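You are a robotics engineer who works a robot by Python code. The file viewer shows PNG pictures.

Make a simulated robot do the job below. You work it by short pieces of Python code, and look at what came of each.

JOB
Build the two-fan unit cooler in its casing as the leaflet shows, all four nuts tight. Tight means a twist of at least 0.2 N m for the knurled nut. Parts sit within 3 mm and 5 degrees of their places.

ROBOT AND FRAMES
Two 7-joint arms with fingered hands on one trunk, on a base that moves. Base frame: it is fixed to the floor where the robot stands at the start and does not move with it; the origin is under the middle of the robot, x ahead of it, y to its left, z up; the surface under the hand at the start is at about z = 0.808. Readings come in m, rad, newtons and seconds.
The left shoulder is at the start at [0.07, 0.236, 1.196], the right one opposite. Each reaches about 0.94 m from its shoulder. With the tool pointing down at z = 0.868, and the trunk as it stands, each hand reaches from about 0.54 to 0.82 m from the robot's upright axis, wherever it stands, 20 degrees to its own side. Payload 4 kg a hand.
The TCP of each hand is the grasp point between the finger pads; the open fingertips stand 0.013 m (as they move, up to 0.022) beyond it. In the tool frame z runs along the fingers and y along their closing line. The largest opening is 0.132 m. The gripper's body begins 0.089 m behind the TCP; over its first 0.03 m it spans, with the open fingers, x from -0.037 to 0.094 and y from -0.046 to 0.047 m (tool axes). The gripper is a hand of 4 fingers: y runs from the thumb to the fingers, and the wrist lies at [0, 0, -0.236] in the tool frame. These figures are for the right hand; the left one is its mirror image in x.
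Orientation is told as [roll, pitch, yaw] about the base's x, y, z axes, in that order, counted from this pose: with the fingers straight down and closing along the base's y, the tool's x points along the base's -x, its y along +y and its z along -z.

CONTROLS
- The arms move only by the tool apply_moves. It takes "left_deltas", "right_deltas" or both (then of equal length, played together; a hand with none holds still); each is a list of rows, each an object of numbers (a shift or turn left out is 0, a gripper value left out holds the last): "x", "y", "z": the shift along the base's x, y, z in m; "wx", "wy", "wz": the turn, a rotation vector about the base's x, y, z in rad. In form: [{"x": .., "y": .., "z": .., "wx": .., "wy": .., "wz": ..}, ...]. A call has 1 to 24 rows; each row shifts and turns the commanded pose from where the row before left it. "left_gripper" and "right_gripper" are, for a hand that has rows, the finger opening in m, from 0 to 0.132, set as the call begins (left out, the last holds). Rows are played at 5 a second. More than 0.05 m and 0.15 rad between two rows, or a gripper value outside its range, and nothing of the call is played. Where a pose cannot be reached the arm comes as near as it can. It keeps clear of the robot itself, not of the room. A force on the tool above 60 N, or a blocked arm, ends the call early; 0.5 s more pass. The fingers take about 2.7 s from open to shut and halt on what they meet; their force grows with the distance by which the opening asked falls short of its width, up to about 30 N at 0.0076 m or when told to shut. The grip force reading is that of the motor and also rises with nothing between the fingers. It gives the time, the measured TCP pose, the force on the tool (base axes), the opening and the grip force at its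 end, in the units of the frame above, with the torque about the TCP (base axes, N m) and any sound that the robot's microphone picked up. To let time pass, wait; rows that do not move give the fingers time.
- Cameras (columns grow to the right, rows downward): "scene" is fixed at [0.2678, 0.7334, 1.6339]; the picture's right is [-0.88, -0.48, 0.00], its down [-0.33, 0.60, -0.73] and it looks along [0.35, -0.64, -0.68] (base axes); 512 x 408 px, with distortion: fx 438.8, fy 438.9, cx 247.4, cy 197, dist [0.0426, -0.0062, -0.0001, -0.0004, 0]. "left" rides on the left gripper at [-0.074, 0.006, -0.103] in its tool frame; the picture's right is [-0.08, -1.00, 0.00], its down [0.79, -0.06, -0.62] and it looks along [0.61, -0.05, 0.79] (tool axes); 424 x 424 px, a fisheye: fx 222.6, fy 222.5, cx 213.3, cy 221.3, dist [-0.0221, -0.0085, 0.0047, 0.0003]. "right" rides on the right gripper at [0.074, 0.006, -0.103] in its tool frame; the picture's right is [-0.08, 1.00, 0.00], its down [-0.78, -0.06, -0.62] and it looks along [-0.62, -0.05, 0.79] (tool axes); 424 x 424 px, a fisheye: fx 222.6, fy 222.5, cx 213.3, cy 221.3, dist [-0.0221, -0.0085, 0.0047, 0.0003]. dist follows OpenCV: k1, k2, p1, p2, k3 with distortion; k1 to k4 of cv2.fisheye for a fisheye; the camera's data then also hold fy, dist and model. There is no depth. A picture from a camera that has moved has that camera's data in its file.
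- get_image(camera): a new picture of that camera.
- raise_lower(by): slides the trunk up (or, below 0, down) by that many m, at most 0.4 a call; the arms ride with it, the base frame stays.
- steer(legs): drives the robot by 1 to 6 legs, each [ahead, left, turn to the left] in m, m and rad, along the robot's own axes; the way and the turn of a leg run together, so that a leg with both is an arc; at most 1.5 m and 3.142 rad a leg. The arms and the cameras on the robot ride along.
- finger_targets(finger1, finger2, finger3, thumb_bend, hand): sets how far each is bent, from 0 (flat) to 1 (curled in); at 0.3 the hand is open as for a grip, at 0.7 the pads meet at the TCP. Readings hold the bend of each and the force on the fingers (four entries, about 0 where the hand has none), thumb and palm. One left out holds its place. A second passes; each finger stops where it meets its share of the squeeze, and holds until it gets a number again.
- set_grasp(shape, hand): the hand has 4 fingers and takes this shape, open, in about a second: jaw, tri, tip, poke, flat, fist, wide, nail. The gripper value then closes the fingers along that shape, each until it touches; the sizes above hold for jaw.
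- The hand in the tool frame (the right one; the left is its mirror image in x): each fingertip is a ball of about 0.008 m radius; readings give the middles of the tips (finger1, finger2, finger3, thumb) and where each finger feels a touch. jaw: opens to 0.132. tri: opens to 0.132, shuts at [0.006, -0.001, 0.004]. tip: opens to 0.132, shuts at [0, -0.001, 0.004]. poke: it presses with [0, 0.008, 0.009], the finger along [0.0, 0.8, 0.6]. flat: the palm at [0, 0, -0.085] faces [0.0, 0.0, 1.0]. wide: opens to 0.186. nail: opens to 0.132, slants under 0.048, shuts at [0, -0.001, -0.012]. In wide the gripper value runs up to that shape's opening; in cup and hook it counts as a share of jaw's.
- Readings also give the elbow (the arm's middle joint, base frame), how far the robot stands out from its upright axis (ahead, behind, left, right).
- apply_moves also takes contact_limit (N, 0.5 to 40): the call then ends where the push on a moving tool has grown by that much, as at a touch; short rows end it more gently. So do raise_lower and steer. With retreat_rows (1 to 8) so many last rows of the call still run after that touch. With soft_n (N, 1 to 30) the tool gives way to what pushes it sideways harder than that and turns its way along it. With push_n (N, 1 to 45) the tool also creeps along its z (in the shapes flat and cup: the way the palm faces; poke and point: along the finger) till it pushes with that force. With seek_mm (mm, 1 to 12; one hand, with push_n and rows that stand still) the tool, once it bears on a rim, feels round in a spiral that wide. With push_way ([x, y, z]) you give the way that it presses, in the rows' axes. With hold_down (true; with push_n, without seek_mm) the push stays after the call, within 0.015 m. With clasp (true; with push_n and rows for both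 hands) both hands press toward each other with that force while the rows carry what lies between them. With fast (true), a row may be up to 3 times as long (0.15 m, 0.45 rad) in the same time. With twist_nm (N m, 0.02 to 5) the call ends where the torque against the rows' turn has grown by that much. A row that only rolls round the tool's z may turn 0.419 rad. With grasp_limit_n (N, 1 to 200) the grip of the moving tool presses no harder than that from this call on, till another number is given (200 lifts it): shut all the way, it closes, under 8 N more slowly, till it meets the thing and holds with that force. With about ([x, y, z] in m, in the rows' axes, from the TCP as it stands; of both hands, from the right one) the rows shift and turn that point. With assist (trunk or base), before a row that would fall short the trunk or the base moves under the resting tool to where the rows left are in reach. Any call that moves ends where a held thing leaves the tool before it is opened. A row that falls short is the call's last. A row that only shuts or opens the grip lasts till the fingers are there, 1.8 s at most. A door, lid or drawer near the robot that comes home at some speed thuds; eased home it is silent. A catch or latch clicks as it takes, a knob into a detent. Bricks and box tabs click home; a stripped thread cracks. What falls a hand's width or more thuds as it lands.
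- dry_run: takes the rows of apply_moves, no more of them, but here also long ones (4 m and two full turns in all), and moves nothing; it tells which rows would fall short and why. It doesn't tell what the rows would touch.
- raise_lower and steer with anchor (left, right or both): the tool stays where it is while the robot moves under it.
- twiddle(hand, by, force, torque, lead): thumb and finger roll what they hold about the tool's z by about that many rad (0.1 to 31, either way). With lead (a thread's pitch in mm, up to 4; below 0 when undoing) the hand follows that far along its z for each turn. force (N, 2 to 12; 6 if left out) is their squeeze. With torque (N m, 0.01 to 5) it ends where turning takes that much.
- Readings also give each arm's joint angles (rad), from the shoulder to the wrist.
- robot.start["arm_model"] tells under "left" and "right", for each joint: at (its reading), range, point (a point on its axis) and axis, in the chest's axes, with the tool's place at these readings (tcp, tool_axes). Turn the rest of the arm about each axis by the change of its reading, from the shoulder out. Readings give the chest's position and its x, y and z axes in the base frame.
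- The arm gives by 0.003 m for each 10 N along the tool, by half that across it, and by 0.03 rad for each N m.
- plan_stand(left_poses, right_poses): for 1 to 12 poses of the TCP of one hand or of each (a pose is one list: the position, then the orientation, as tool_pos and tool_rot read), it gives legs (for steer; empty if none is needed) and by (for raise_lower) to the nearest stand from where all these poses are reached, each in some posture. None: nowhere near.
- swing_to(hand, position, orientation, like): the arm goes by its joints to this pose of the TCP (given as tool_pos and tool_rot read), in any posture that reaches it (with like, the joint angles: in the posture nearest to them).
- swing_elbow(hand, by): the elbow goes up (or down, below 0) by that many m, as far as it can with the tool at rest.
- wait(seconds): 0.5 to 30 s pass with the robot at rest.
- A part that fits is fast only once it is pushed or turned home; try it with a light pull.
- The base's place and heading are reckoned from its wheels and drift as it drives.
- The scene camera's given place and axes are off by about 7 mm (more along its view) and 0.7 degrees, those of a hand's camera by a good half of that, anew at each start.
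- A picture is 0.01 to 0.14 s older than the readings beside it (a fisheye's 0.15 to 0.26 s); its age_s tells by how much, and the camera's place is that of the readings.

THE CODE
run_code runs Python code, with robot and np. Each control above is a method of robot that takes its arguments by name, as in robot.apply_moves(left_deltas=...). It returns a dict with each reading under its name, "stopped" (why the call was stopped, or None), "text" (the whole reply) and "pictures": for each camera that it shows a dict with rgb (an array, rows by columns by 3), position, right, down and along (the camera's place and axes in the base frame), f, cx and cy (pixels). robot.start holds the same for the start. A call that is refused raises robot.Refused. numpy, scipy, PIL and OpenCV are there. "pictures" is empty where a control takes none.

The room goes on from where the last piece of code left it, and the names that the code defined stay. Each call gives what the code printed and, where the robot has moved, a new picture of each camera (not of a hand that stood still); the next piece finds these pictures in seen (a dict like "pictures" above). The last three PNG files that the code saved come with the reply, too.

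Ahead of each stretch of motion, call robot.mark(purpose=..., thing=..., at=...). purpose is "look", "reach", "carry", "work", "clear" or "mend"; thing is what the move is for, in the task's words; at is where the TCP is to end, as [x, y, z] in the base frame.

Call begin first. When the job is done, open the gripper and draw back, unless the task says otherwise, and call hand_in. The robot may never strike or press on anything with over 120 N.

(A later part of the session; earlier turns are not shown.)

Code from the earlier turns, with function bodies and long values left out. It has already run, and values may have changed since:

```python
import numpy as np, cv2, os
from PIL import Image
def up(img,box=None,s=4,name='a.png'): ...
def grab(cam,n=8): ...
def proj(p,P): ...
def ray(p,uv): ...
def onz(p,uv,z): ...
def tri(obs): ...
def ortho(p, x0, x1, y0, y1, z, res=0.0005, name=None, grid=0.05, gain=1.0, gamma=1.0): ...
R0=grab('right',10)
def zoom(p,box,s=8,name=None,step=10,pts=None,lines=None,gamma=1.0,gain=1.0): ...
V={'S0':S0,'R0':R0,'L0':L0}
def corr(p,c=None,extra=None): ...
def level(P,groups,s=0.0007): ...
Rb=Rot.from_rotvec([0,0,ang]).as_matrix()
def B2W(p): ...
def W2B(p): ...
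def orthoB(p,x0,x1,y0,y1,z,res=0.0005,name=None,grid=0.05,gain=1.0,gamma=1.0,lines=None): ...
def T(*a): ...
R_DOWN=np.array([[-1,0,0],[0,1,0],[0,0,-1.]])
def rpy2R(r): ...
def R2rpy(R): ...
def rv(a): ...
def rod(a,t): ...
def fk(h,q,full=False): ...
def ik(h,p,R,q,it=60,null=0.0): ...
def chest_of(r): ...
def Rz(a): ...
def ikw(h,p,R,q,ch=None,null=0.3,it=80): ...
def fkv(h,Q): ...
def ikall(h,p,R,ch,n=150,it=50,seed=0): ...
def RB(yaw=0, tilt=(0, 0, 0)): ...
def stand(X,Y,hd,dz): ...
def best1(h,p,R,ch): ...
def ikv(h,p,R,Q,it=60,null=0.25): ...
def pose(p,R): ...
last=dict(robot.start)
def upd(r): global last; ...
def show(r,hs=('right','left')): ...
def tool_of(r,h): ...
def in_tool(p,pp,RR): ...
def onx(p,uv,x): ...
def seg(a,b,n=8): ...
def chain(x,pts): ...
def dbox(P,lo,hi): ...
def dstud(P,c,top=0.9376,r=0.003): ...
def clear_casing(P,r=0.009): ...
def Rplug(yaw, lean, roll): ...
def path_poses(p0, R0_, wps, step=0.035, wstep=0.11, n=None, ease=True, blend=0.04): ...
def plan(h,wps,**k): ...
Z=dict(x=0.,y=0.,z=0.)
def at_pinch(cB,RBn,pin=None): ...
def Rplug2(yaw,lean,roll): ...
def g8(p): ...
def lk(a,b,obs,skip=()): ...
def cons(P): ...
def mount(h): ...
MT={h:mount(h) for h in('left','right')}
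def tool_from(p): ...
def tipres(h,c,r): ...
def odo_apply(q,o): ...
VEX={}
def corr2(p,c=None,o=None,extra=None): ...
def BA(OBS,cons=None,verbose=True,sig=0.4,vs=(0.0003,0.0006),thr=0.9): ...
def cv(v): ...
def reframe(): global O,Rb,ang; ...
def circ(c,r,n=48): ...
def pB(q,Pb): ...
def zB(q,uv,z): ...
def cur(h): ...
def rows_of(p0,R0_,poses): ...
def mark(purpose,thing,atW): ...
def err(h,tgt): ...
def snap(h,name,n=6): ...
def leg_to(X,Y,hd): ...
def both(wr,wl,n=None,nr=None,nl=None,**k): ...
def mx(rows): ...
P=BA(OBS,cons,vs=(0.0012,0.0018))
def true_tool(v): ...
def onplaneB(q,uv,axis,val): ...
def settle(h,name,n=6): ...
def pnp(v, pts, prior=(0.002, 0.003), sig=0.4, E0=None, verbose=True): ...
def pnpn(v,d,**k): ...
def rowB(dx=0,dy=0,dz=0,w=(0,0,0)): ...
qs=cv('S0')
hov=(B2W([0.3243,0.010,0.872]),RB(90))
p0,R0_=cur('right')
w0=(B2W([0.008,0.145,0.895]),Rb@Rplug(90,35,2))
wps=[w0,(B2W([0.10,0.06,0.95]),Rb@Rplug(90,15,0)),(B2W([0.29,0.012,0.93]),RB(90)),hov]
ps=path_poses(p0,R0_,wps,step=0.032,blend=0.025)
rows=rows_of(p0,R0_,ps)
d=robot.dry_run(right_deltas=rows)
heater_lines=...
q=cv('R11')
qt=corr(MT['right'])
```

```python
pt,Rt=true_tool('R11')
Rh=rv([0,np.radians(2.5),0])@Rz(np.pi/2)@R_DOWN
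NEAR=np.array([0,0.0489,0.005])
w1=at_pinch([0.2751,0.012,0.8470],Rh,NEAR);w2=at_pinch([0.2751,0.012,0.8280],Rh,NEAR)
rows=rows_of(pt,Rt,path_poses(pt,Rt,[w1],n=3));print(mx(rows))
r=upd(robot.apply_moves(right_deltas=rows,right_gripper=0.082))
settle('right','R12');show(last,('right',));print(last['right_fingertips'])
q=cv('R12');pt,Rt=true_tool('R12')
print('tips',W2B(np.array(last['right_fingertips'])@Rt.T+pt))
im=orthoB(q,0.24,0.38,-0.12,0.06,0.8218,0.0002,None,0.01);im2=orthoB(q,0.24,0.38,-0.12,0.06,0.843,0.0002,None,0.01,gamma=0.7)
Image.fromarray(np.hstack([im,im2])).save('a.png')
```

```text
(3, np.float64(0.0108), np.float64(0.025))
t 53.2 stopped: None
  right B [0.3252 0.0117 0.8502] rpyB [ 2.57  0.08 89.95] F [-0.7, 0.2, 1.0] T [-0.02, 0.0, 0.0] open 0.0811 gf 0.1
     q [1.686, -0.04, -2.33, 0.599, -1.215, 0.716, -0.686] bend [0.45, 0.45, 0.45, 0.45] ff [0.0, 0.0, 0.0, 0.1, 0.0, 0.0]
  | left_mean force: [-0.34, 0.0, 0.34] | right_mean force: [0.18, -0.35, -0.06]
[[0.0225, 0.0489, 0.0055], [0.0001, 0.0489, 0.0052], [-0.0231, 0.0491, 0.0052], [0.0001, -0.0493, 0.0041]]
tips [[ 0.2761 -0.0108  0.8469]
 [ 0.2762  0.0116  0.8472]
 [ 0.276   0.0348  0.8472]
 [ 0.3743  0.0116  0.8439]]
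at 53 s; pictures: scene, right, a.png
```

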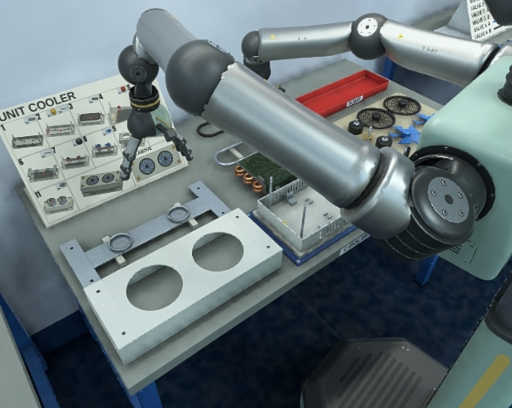

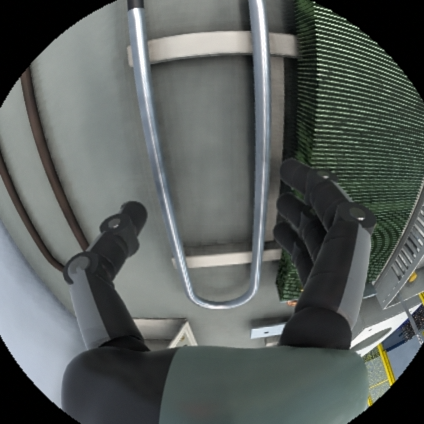

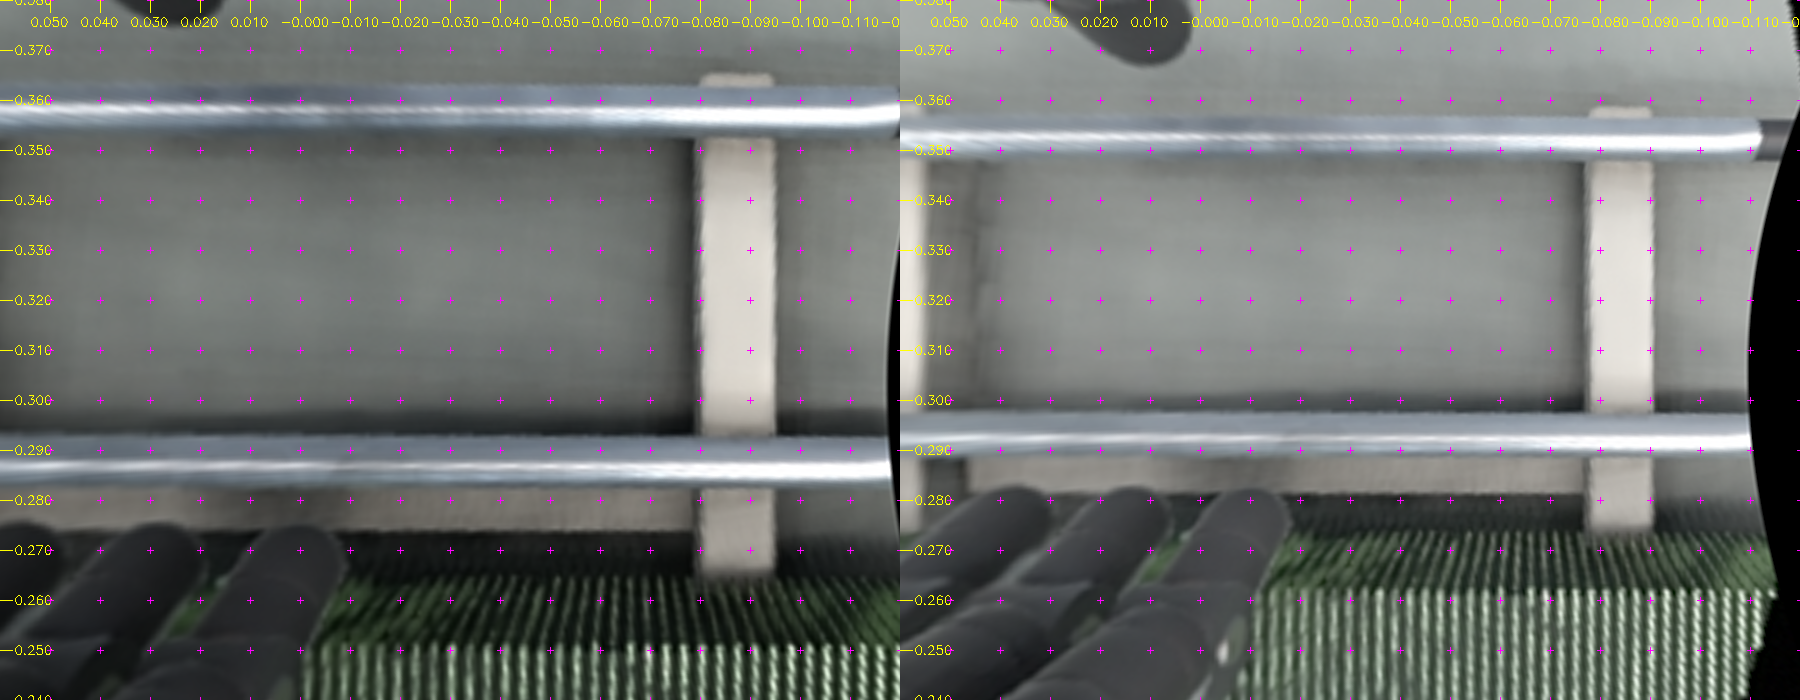

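```python
z0=cur('right')[0][2]
rows=[rowB(-0.0004,0,-0.005),rowB(0,0,-0.006),rowB(0,0,-0.005),rowB(0,0,-0.003),rowB(0.0015,0,0),rowB(0.0017,0,0),rowB(-0.001,0,-0.001),rowB(-0.0003,0,-0.0018)]
r=upd(robot.apply_moves(right_deltas=rows,contact_limit=3.5));show(r,('right',))
settle('right','R13');show(last,('right',))
q=cv('R13');pt,Rt=true_tool('R13')
print('tips',W2B(np.array(last['right_fingertips'])@Rt.T+pt))
im=orthoB(q,0.24,0.38,-0.10,0.18,0.8218,0.0002,'a.png',0.01)
```

```text
t 54.8 stopped: stopped in row 5 (right hand): the force on the tool changed by as much as was asked; the commanded pose now lies on the row's line, as far along as the tool got
  right B [0.3239 0.011  0.8316] rpyB [ 2.84  0.07 90.  ] F [2.1, -1.3, 3.1] T [0.08, 0.2, 0.0] open 0.0827 gf 0.0
     q [1.651, -0.049, -2.347, 0.574, -1.19, 0.719, -0.681] bend [0.45, 0.45, 0.45, 0.45] ff [1.5, 1.6, 0.7, 0.1, 0.0, 0.2]
  | right_touch: [[0.0227, 0.0645, -0.0084], [0.0005, 0.0644, -0.0083], [-0.0227, 0.0637, -0.008], -] | right joints allow a turn about the tool's z of: [3.84, -2.618] | stopped in row 5 (right hand): the force on the tool changed by as much as was asked; the commanded pose now lies on the row's line, as far along as the tool got
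t 55.3 stopped: None
  right B [0.3237 0.0111 0.8317] rpyB [ 2.88  0.08 89.97] F [2.3, -0.4, 3.2] T [0.03, 0.22, 0.01] open 0.0827 gf 0.1
     q [1.651, -0.051, -2.347, 0.572, -1.19, 0.721, -0.681] bend [0.45, 0.45, 0.45, 0.45] ff [1.5, 1.5, 0.7, 0.0, 0.1, 0.0]
  | left_mean force: [0.13, -0.21, -0.14] | right_mean force: [1.81, -0.39, 3.25] | right_touch: [[0.0231, 0.0641, -0.0071], [0.0, 0.0641, -0.0077], [-0.0236, 0.0645, -0.0083], -]
tips [[ 0.2743 -0.0123  0.8284]
 [ 0.2741  0.0108  0.8278]
 [ 0.2745  0.0342  0.8289]
 [ 0.374   0.0113  0.8262]]
at 55 s; pictures: scene, right, a.png
```

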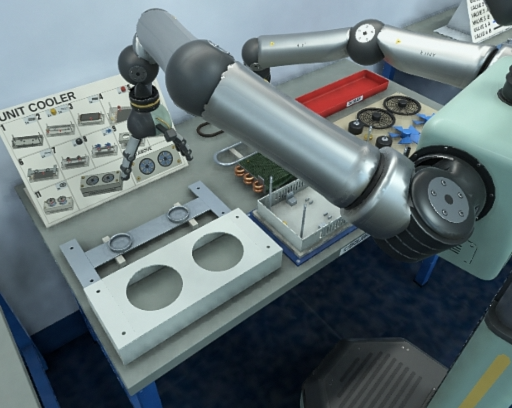

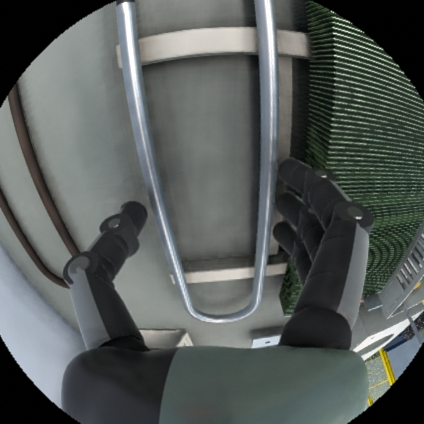

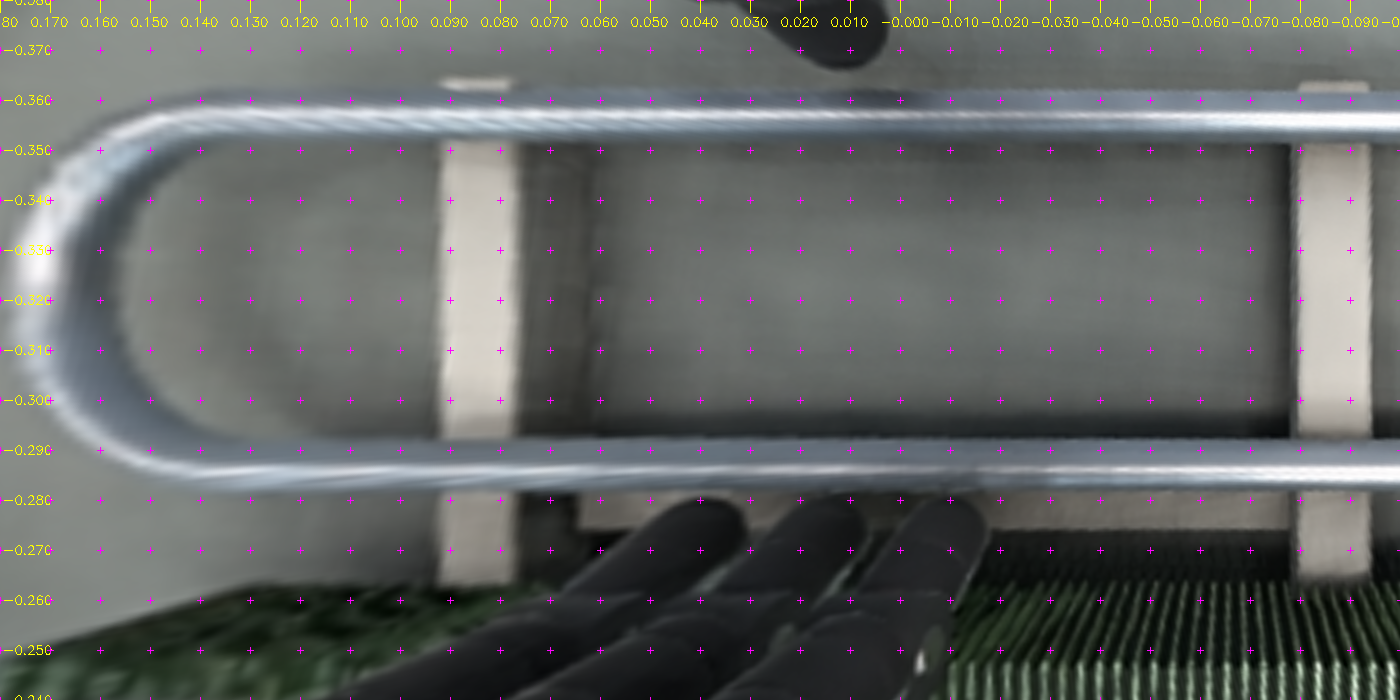

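```python
rows=[rowB(0.002,0,0.0004),rowB(0.0015,0,0),rowB(0.001,0,0),rowB(-0.0006,0,-0.001),rowB(-0.0002,0,-0.0012)]
r=upd(robot.apply_moves(right_deltas=rows,contact_limit=6));show(r,('right',))
settle('right','R14');show(last,('right',))
q=cv('R14');pt,Rt=true_tool('R14')
print('tips',W2B(np.array(last['right_fingertips'])@Rt.T+pt))
im=orthoB(q,0.24,0.38,-0.10,0.18,0.8218,0.0002,'a.png',0.01)
```

```text
t 56.6 stopped: None
  right B [0.3283 0.0113 0.8287] rpyB [ 2.49  0.14 89.93] F [-0.5, 0.3, 0.4] T [-0.01, 0.03, 0.0] open 0.0812 gf 0.0
     q [1.635, -0.072, -2.386, 0.532, -1.173, 0.754, -0.681] bend [0.45, 0.45, 0.45, 0.45] ff [0.1, 0.2, 0.1, 0.0, 0.0, 0.0]
  | right joints allow a turn about the tool's z of: [3.84, -2.443]
t 57.1 stopped: None
  right B [0.3283 0.0113 0.8286] rpyB [ 2.51  0.13 89.93] F [-0.6, 0.3, 0.3] T [0.04, 0.02, 0.02] open 0.0812 gf 0.2
     q [1.635, -0.072, -2.384, 0.532, -1.173, 0.754, -0.681] bend [0.45, 0.45, 0.45, 0.45] ff [0.1, 0.1, 0.1, 0.0, 0.0, 0.0]
  | left_mean force: [0.09, 0.11, -0.13] | right_mean force: [-0.15, 0.12, -0.14]
tips [[ 0.2784 -0.0119  0.8255]
 [ 0.2792  0.011   0.8261]
 [ 0.279   0.0344  0.8256]
 [ 0.3786  0.0115  0.8234]]
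at 57 s; pictures: scene, right, a.png
```

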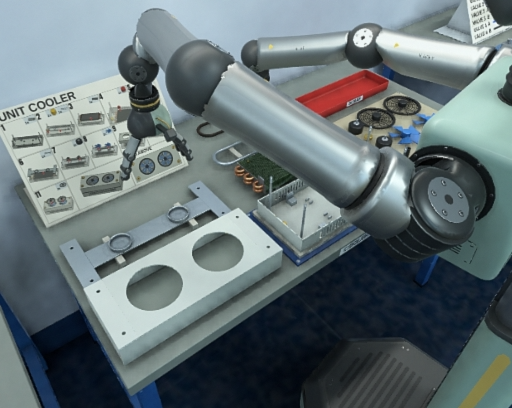

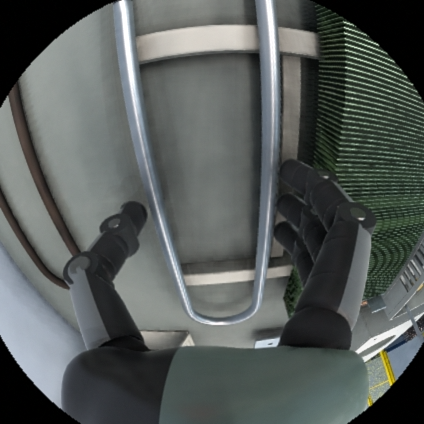

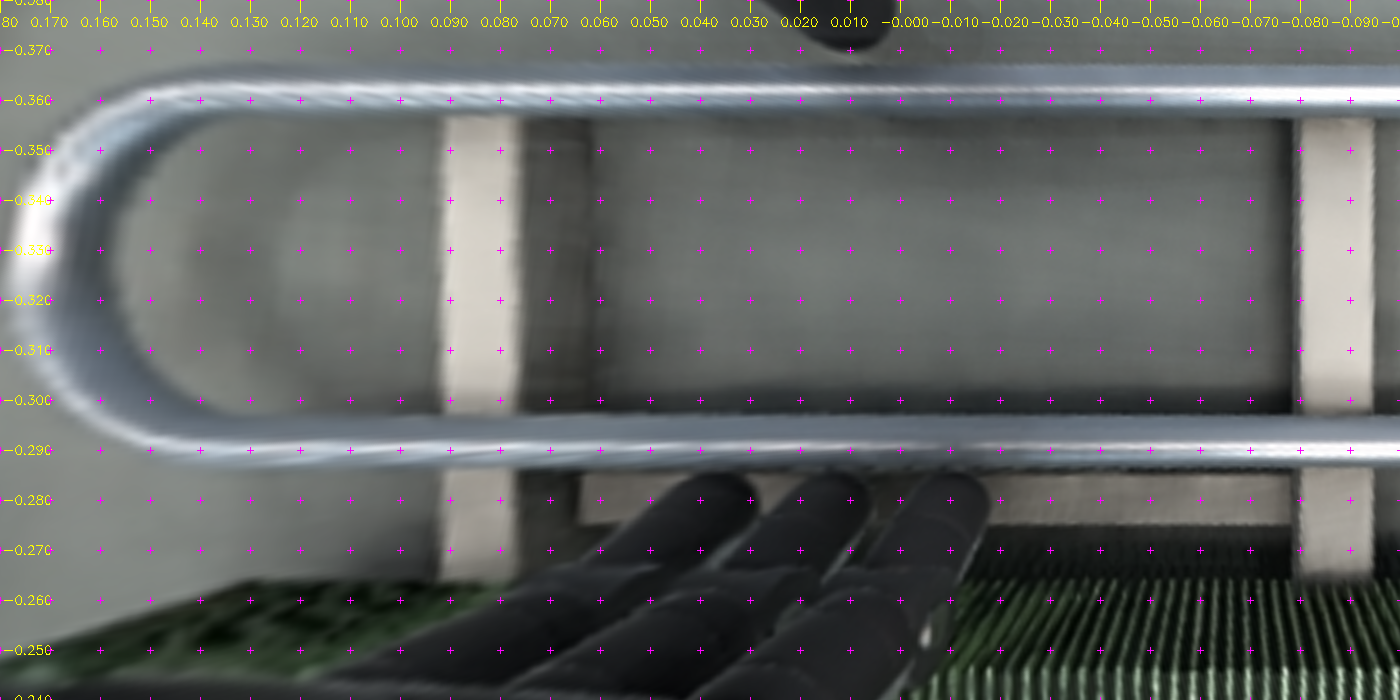

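```python
r=upd(robot.apply_moves(right_deltas=[Z,Z],right_gripper=0.06,grasp_limit_n=14));show(r,('right',));print(r['right_fingertips'])
if r['right_gripper_force']>5:
    mark('carry','heater',B2W([0,0.012,0.822]))
    r=upd(robot.apply_moves(right_deltas=[rowB(0.0003,0,0.003),rowB(0.0005,0,0.007),rowB(0,0,0.014),rowB(-0.002,0,0.016),rowB(-0.004,0,0.01)]))
    settle('right','R15');show(last,('right',))
    q=cv('R15');pt,Rt=true_tool('R15');tp=W2B(np.array(last['right_fingertips'])@Rt.T+pt);print(tp)
    zh=tp[:3,2].mean()-0.0039
    im=orthoB(q,0.24,0.38,-0.10,0.18,zh,0.0002,'a.png',0.01)
```

```text
t 58.2 stopped: None
  right B [0.3287 0.0114 0.8288] rpyB [ 2.44  0.13 89.93] F [0.8, -0.3, 0.9] T [-0.02, -0.03, 0.04] open 0.0735 gf 14.1
     q [1.635, -0.07, -2.382, 0.532, -1.173, 0.752, -0.681] bend [0.48, 0.48, 0.48, 0.48] ff [3.9, 4.5, 3.9, 0.0, 12.5, 0.1]
  | left_mean force: [-0.05, -0.07, 0.1] | right_mean force: [-0.28, -0.02, 0.2] | right_touch: [[0.0229, 0.0375, 0.005], [-0.001, 0.0375, 0.005], [-0.023, 0.039, 0.0051], [0.0005, -0.0424, 0.0042]] | right joints allow a turn about the tool's z of: [3.84, -2.443]
[[0.0227, 0.0434, 0.0041], [0.0001, 0.0443, 0.0043], [-0.0225, 0.0451, 0.0056], [-0.0002, -0.0477, 0.0044]]
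t 60.2 stopped: None
  right B [0.3214 0.0109 0.8797] rpyB [ 2.54  0.11 90.09] F [-0.6, 0.7, -1.4] T [-0.06, 0.01, 0.03] open 0.0735 gf 14.2
     q [1.745, -0.017, -2.3, 0.66, -1.255, 0.71, -0.686] bend [0.48, 0.48, 0.48, 0.48] ff [4.4, 4.8, 4.1, 0.0, 13.2, 0.0]
  | left_mean force: [-0.47, -0.09, -0.04] | right_mean force: [-0.14, 0.12, -0.77] | right_touch: [[0.0233, 0.0374, 0.0051], [-0.0004, 0.0377, 0.0046], [-0.0231, 0.0379, 0.0046], [-0.0006, -0.0406, 0.004]]
[[ 0.2779 -0.0119  0.8776]
 [ 0.277   0.0107  0.8774]
 [ 0.2772  0.0334  0.8771]
 [ 0.3689  0.0111  0.8732]]
at 60 s; pictures: scene, right, a.png
```

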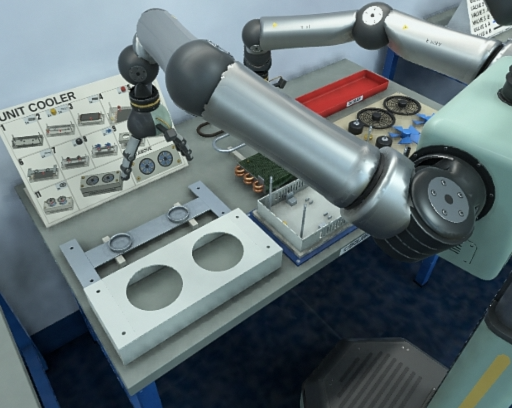

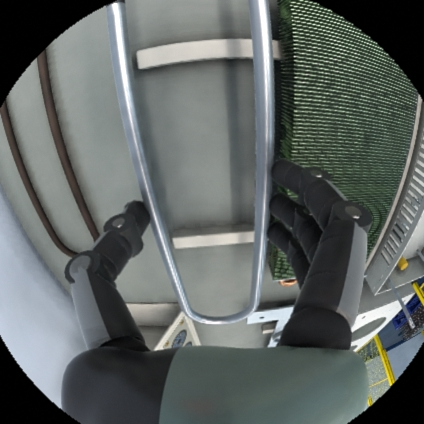

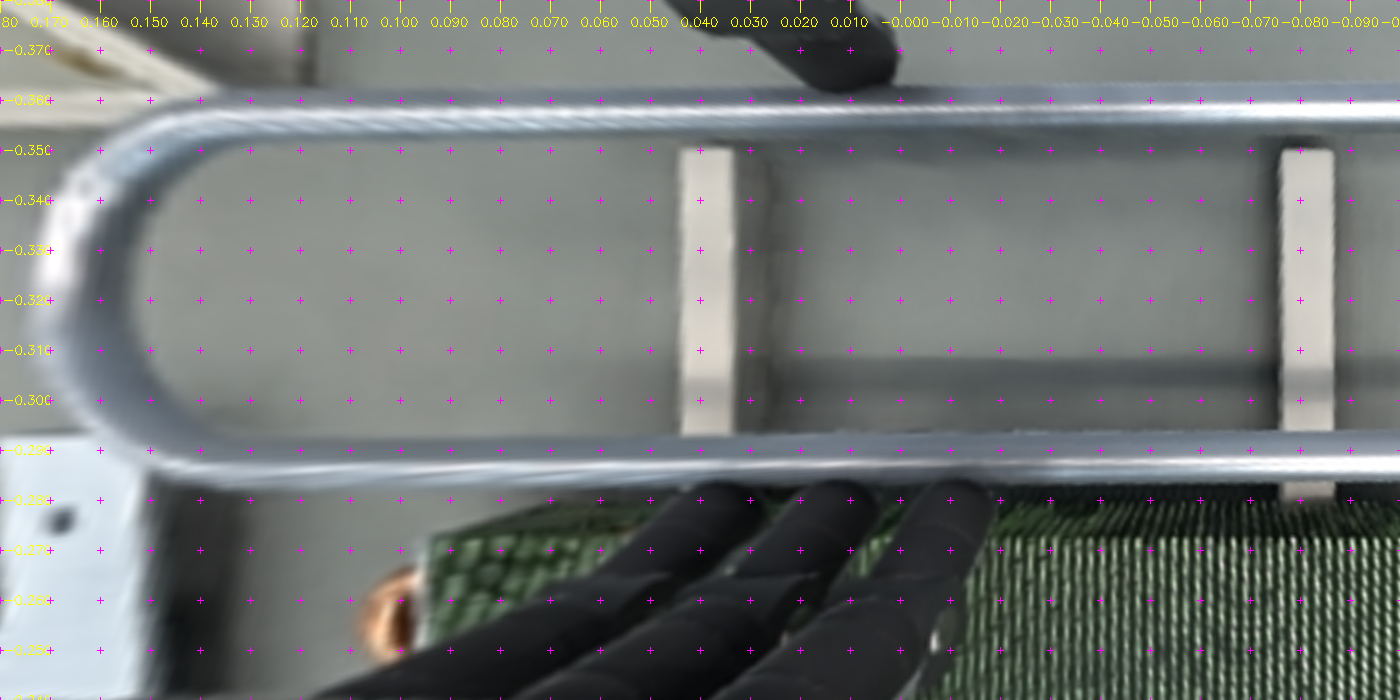

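```python
HC=Rt.T@(B2W([0.3227,0.0,zh])-pt)   # heater origin in the tool frame
RhB=Rz(np.radians(-0.4))@Rb.T@Rt
wps=[at_pinch([0.28,-0.009,0.897],RhB,HC),at_pinch([0.02,-0.009,0.897],RhB,HC),at_pinch([0.0,-0.002,0.845],RhB,HC)]
rows=rows_of(pt,Rt,path_poses(pt,Rt,wps,step=0.03,blend=0.012));print(mx(rows))
d=robot.dry_run(right_deltas=rows);print(d['text'])
if d['text'].startswith('every'):
    r=upd(robot.apply_moves(right_deltas=rows))
    settle('right','R16');show(last,('right',));err('right',wps[-1])
    q=cv('R16')
    zoom(q,(20,0,404,350),4,'a.png',step=20,pts=proj(q,[P[k] for k in P]))
```

```text
(14, np.float64(0.0285), np.float64(0.004))
every row is in reach
right fingertips at the last pose, as now bent (base frame): [[0.438, -0.14, 0.847], [0.447, -0.119, 0.847], [0.457, -0.098, 0.847], [0.53, -0.157, 0.844]]
t 64.6 stopped: None
  right B [0.0012 0.009  0.8494] rpyB [ 2.63  0.27 89.64] F [1.0, -0.5, -1.6] T [-0.02, -0.02, -0.01] open 0.0735 gf 13.7
     q [1.834, 0.387, -1.969, 2.187, -1.178, 0.073, 0.367] bend [0.48, 0.48, 0.48, 0.48] ff [4.3, 4.8, 4.0, 0.1, 13.2, 0.0]
  | left_mean force: [-0.3, 0.24, -0.02] | right_mean force: [-0.12, 0.21, -1.04] | right_touch: [[0.0236, 0.0382, 0.005], [0.0002, 0.0381, 0.0047], [-0.023, 0.037, 0.0046], [0.0, -0.041, 0.0042]]
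right err to aim mm [ 2.4  0.1 -1.9] deg [-0.16  0.08 -0.05]
at 65 s; pictures: scene, right, a.png
```

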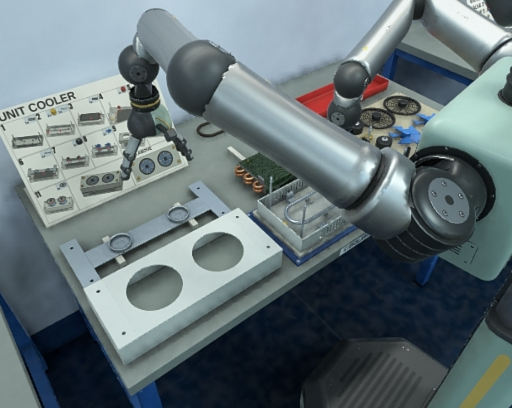

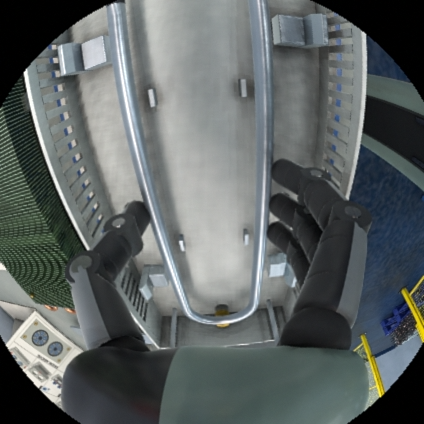

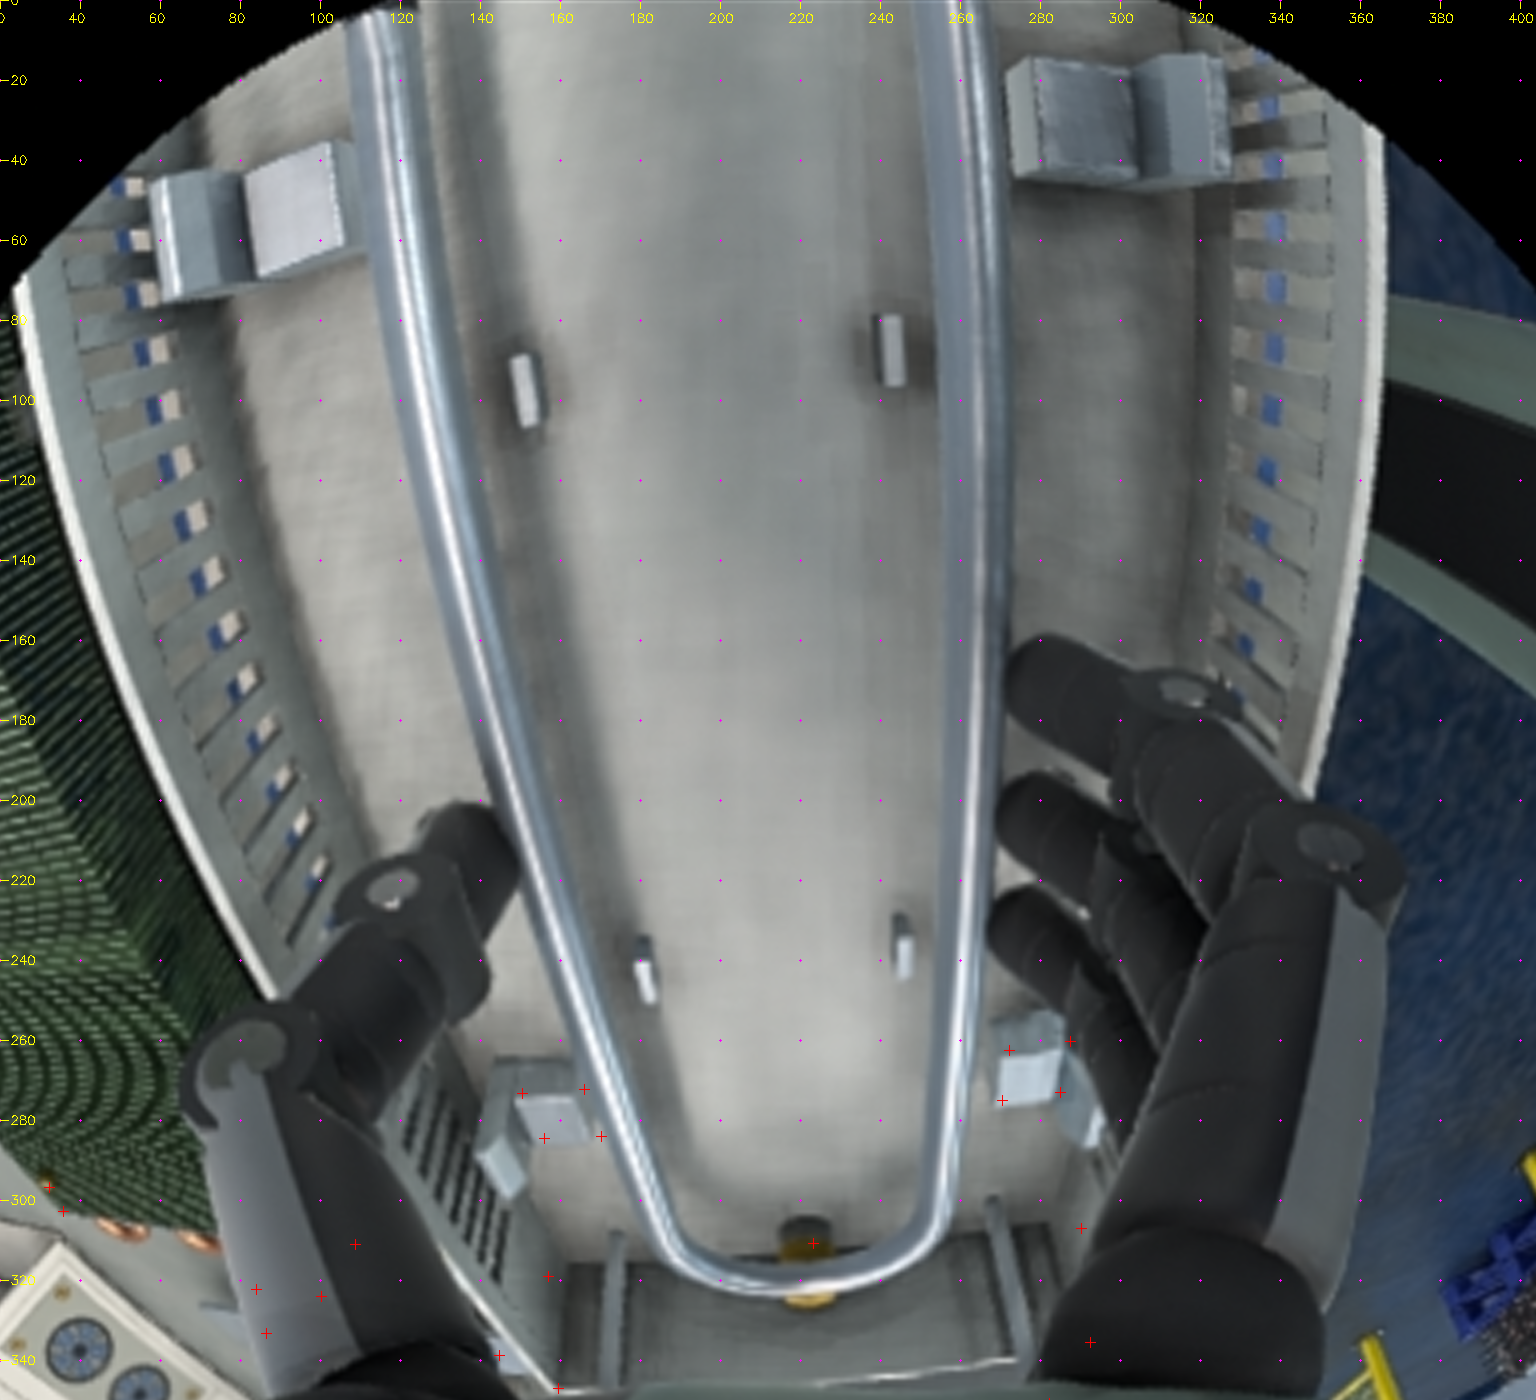

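```python
zs=0.8243
def seat(sx,sy):
    return dict(ir=(sx*0.0504,min(sy*0.0903,sy*0.1098),zs),il=(sx*0.0504,max(sy*0.0903,sy*0.1098),zs),ol=(sx*0.066,max(sy*0.0903,sy*0.1098),zs),orr=(sx*0.066,min(sy*0.0903,sy*0.1098),zs))
o={(1,-1):dict(ir=(103,35.5),il=(106,61.3),ol=(84.3,69.5),orr=(81,44)),(-1,-1):dict(ir=(277.3,14.5),il=(280,43),ol=(304.5,45),orr=(302.8,16.5)),(1,1):dict(orr=(148.8,274),ol=(154.5,286)),(-1,1):dict(ir=(270,263.8),il=(269.3,276.8),ol=(283.8,275),orr=(285.8,262.3))}
pts=[(B2W(seat(*k)[n]),u) for k in o for n,u in o[k].items()]
pt,Rt=pnp('R16',pts);q=cv('R16')
print('clips',zB(q,[(151.2,97.6),(243.2,87.5),(181.6,245.3),(246.1,239.2)],0.8175))
hc=W2B(pt+Rt@HC);print('heater origin',hc,'hand',W2B(pt))
def edge_fit(q,z,x,ys,half=0.009):
    # centre of a bright tube along Y from its two edges
    out=[]
    for yv in ys:
        xs=np.arange(x-half,x+half,0.0001);acc=0
        for dy in np.linspace(-0.004,0.004,5):
            uv=pB(q,np.stack([xs,np.full_like(xs,yv+dy),np.full_like(xs,z)],1)).astype(np.float32)
            acc=acc+cv2.remap(q['rgb'].astype(np.float32),uv[None,:,0],uv[None,:,1],cv2.INTER_CUBIC)[0]
        out.append(acc/5)
    return xs,out
orthoB(q,-0.055,0.055,-0.11,0.2,hc[2],0.0002,'a.png',0.01,lines=[circ([0,0.1842,0],0.0085)]+[[[s*0.035+e,-0.11,0],[s*0.035+e,0.13,0]] for s in(-1,1) for e in(-0.0052,0.0052)])
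snap('scene','S3',10);zoom(V['S3'],(255,170,375,240),12,'b.png',lines=[pB(qs,l) for l in heater_lines((hc[0],hc[1]+0.0025),hc[2])])
```

```text
R16 pnp [-2.5  1.2 -1.3 -3.1 -1.2 -3.7] sd [0.4 0.3 0.2 1.6 2.2 0.9] res [[-0.1, -0.6], [0.5, 1.0], [0.2, 0.8], [-0.2, -0.3], [0.3, -0.5], [0.2, -0.8], [0.1, 0.1], [-0.4, 1.1], [-0.2, 0.3], [-0.3, 0.1], [0.5, 0.2], [-0.7, -0.1], [-0.5, -0.4], [0.3, -0.3]]
clips [[ 0.0281 -0.0603  0.8175]
 [-0.0279 -0.0602  0.8175]
 [ 0.0283  0.0617  0.8175]
 [-0.0276  0.0615  0.8175]]
heater origin [ 0.0001 -0.0021  0.8417] hand [-0.0011  0.0088  0.8479]
at 65 s; pictures: a.png, b.png
```

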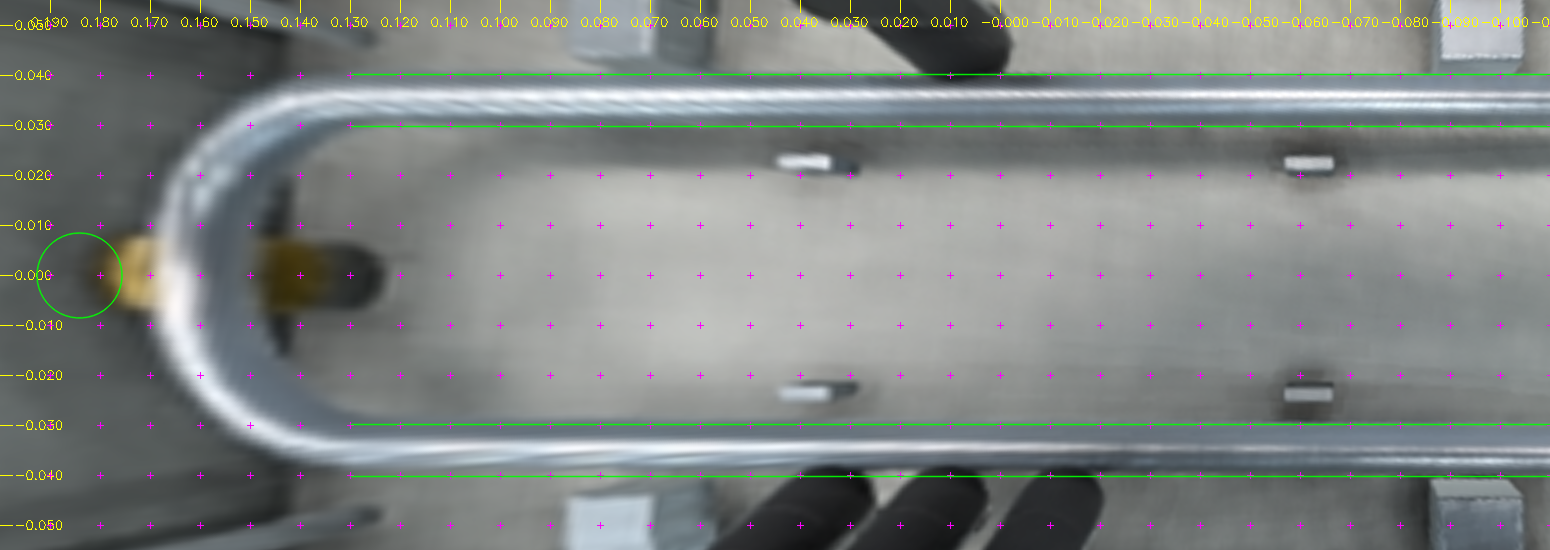

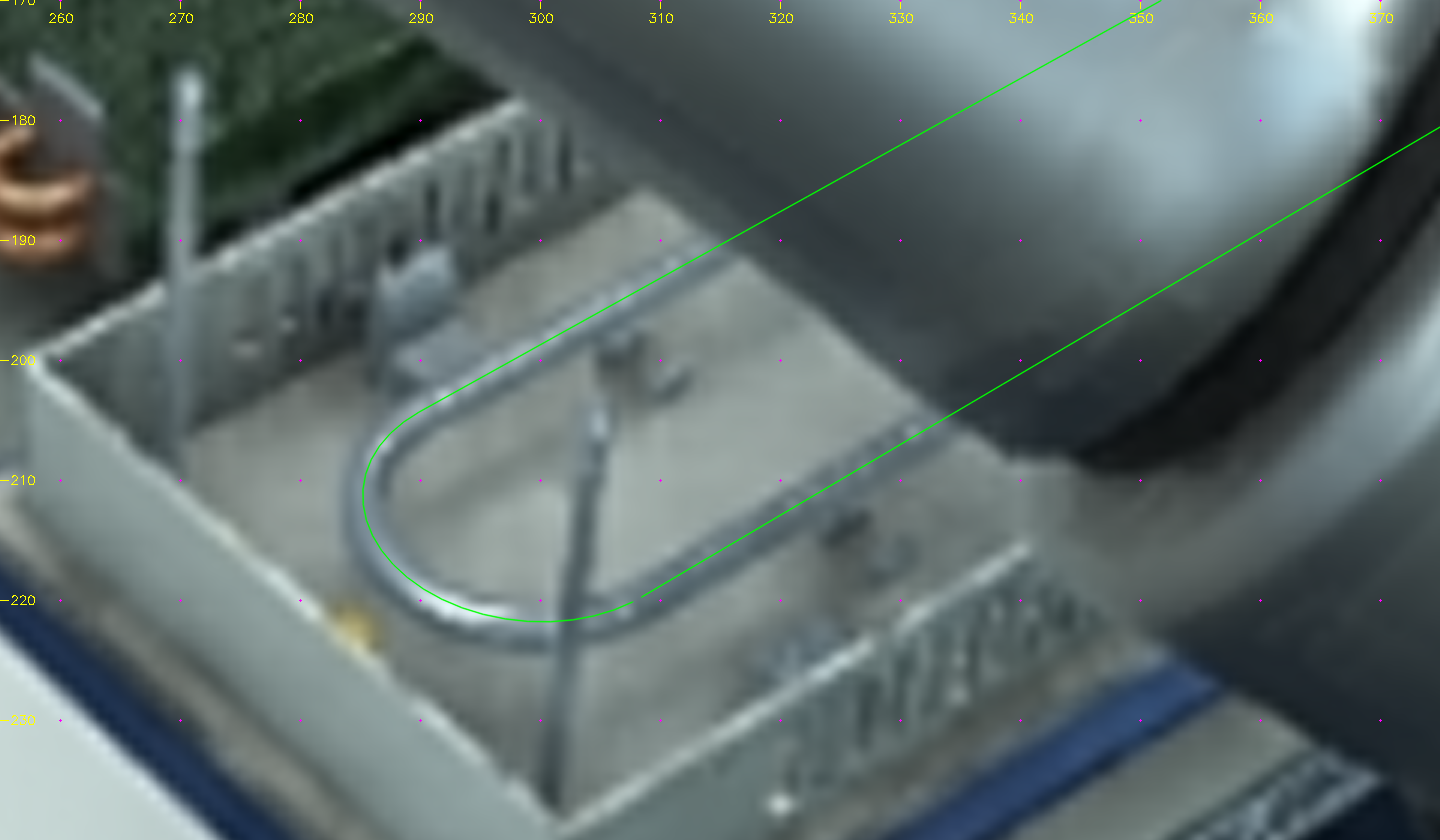

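```python
z0=cur('right')[0][2]
rows=[rowB(0,0.002,-0.004),rowB(0,0.002,-0.005),rowB(0,0,-0.005),rowB(0,0,-0.003)]+[rowB(0,0,-0.0015)]*8
r=upd(robot.apply_moves(right_deltas=rows,contact_limit=3));show(r,('right',))
settle('right','R17');show(last,('right',));print('sunk',z0-cur('right')[0][2])
VEX['R17']=VEX['R16'].copy();q=cv('R17')
zoom(q,(20,0,404,350),4,'a.png',step=20,pts=[pB(q,[v])[0] for k in o for v in seat(*k).values()])
```

```text
t 67.2 stopped: stopped in row 10 (right hand): the force on the tool changed by as much as was asked; the commanded pose now lies on the row's line, as far along as the tool got
  right B [0.0008 0.0133 0.8279] rpyB [ 2.51  0.23 89.65] F [-0.2, 0.5, -1.4] T [-0.04, 0.0, 0.08] open 0.0735 gf 13.1
     q [1.785, 0.367, -1.993, 2.152, -1.162, 0.024, 0.349] bend [0.48, 0.48, 0.48, 0.48] ff [4.3, 4.9, 4.4, 0.0, 13.4, 0.0]
  | right_touch: [[0.0225, 0.0382, 0.005], [-0.0007, 0.0383, 0.0054], [-0.0228, 0.039, 0.0048], [0.0002, -0.0412, 0.0035]] | right joints allow a turn about the tool's z of: [2.618, -3.491] | stopped in row 10 (right hand): the force on the tool changed by as much as was asked; the commanded pose now lies on the row's line, as far along as the tool got
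t 67.7 stopped: None
  right B [0.0008 0.0133 0.828 ] rpyB [ 2.56  0.22 89.65] F [-0.8, 1.4, -1.2] T [-0.02, 0.0, 0.04] open 0.0735 gf 14.0
     q [1.785, 0.367, -1.993, 2.152, -1.162, 0.024, 0.347] bend [0.48, 0.48, 0.48, 0.48] ff [4.3, 5.0, 4.3, 0.1, 13.0, 0.0]
  | left_mean force: [0.16, 0.25, -0.1] | right_mean force: [-0.77, 0.37, -0.56] | right_touch: [[0.0231, 0.038, 0.0052], [0.0004, 0.0378, 0.0041], [-0.0228, 0.0395, 0.0045], [0.0004, -0.0414, 0.0033]]
sunk 0.021338912331524074
at 68 s; pictures: scene, right, a.png
```

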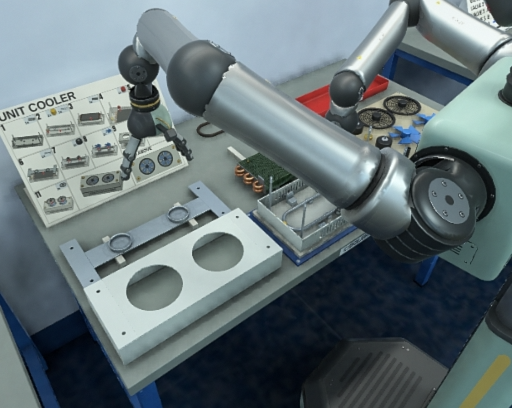

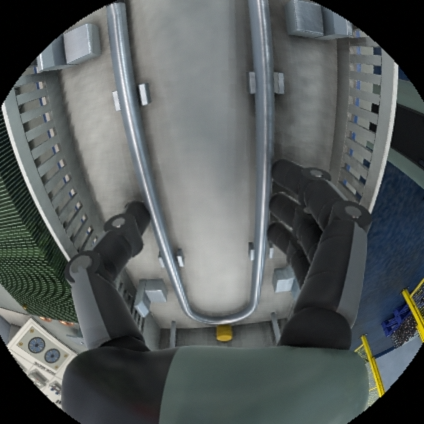

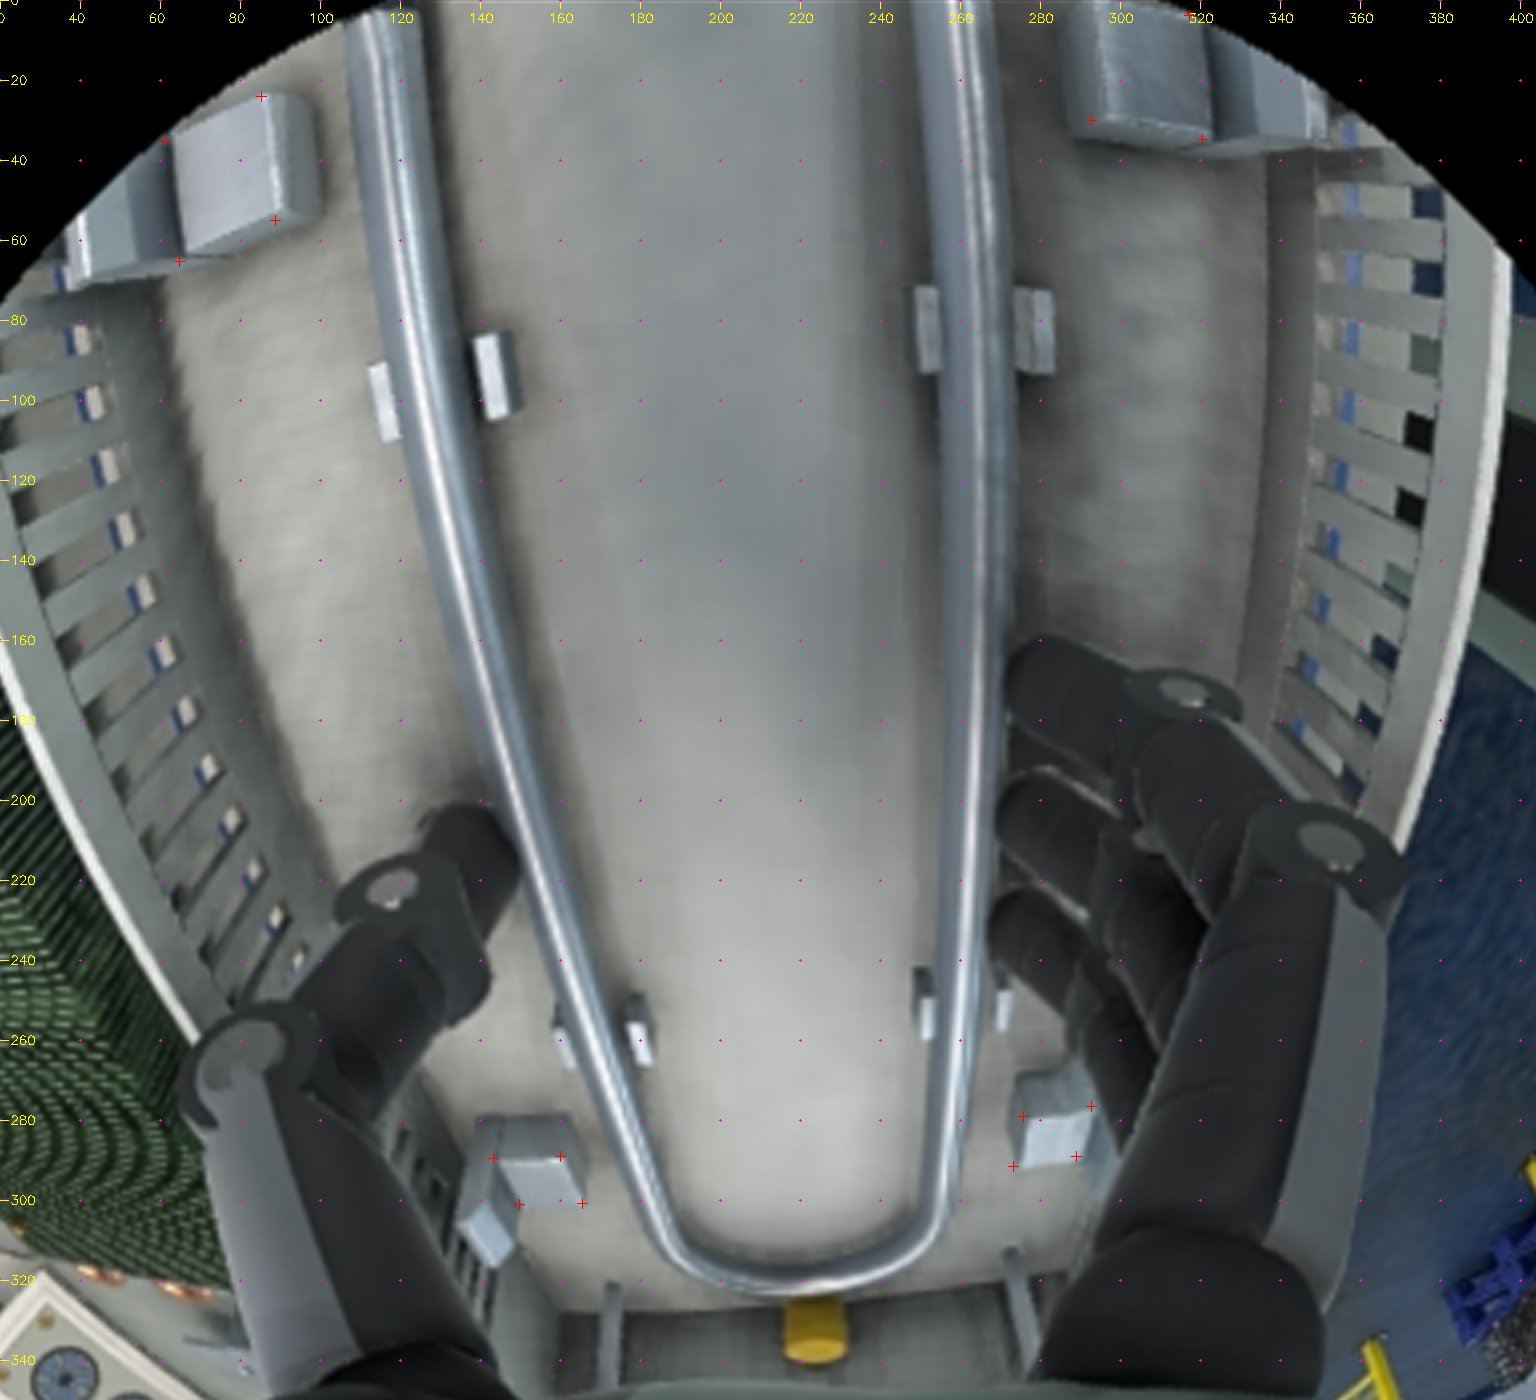

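```python
z1=cur('right')[0][2]
rows=[rowB(-0.0008,0,-0.0008),rowB(0,0,-0.001),rowB(0,0,-0.001),rowB(0,0,-0.0008),Z,Z]
r=upd(robot.apply_moves(right_deltas=rows));show(r,('right',));print('sunk',z1-cur('right')[0][2])
settle('right','R17');show(last,('right',))
q=cv('R17')
zoom(q,(80,50,320,350),5,'a.png',step=20)
```

```text
t 68.9 stopped: None
  right B [0.0015 0.0133 0.8274] rpyB [ 1.87  0.16 89.45] F [-0.7, -1.9, 6.6] T [-0.21, -0.36, -0.06] open 0.0735 gf 14.2
     q [1.784, 0.361, -1.995, 2.157, -1.166, 0.009, 0.361] bend [0.48, 0.48, 0.48, 0.48] ff [4.3, 4.8, 4.1, 0.1, 20.9, 0.0]
  | left_mean force: [0.4, -0.05, -0.2] | right_mean force: [-0.37, -1.03, 6.58] | right_touch: [[0.0225, 0.0386, 0.005], [0.0004, 0.0384, 0.0048], [-0.0231, 0.0381, 0.0047], [0.0001, -0.0457, 0.0071]] | right joints allow a turn about the tool's z of: [2.618, -3.491]
sunk 0.0005963284723449203
t 69.4 stopped: None
  right B [0.0015 0.0133 0.8274] rpyB [ 1.86  0.17 89.45] F [-1.0, -1.0, 6.8] T [-0.18, -0.37, -0.05] open 0.0735 gf 14.0
     q [1.784, 0.361, -1.995, 2.157, -1.166, 0.009, 0.361] bend [0.48, 0.48, 0.48, 0.48] ff [4.4, 4.7, 4.1, 0.1, 21.0, 0.0]
  | left_mean force: [-0.03, 0.0, 0.04] | right_mean force: [-0.5, -0.91, 6.5] | right_touch: [[0.0228, 0.0379, 0.0044], [0.0001, 0.0378, 0.0042], [-0.0233, 0.0383, 0.0049], [-0.0006, -0.0451, 0.0071]]
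at 69 s; pictures: scene, a.png
```

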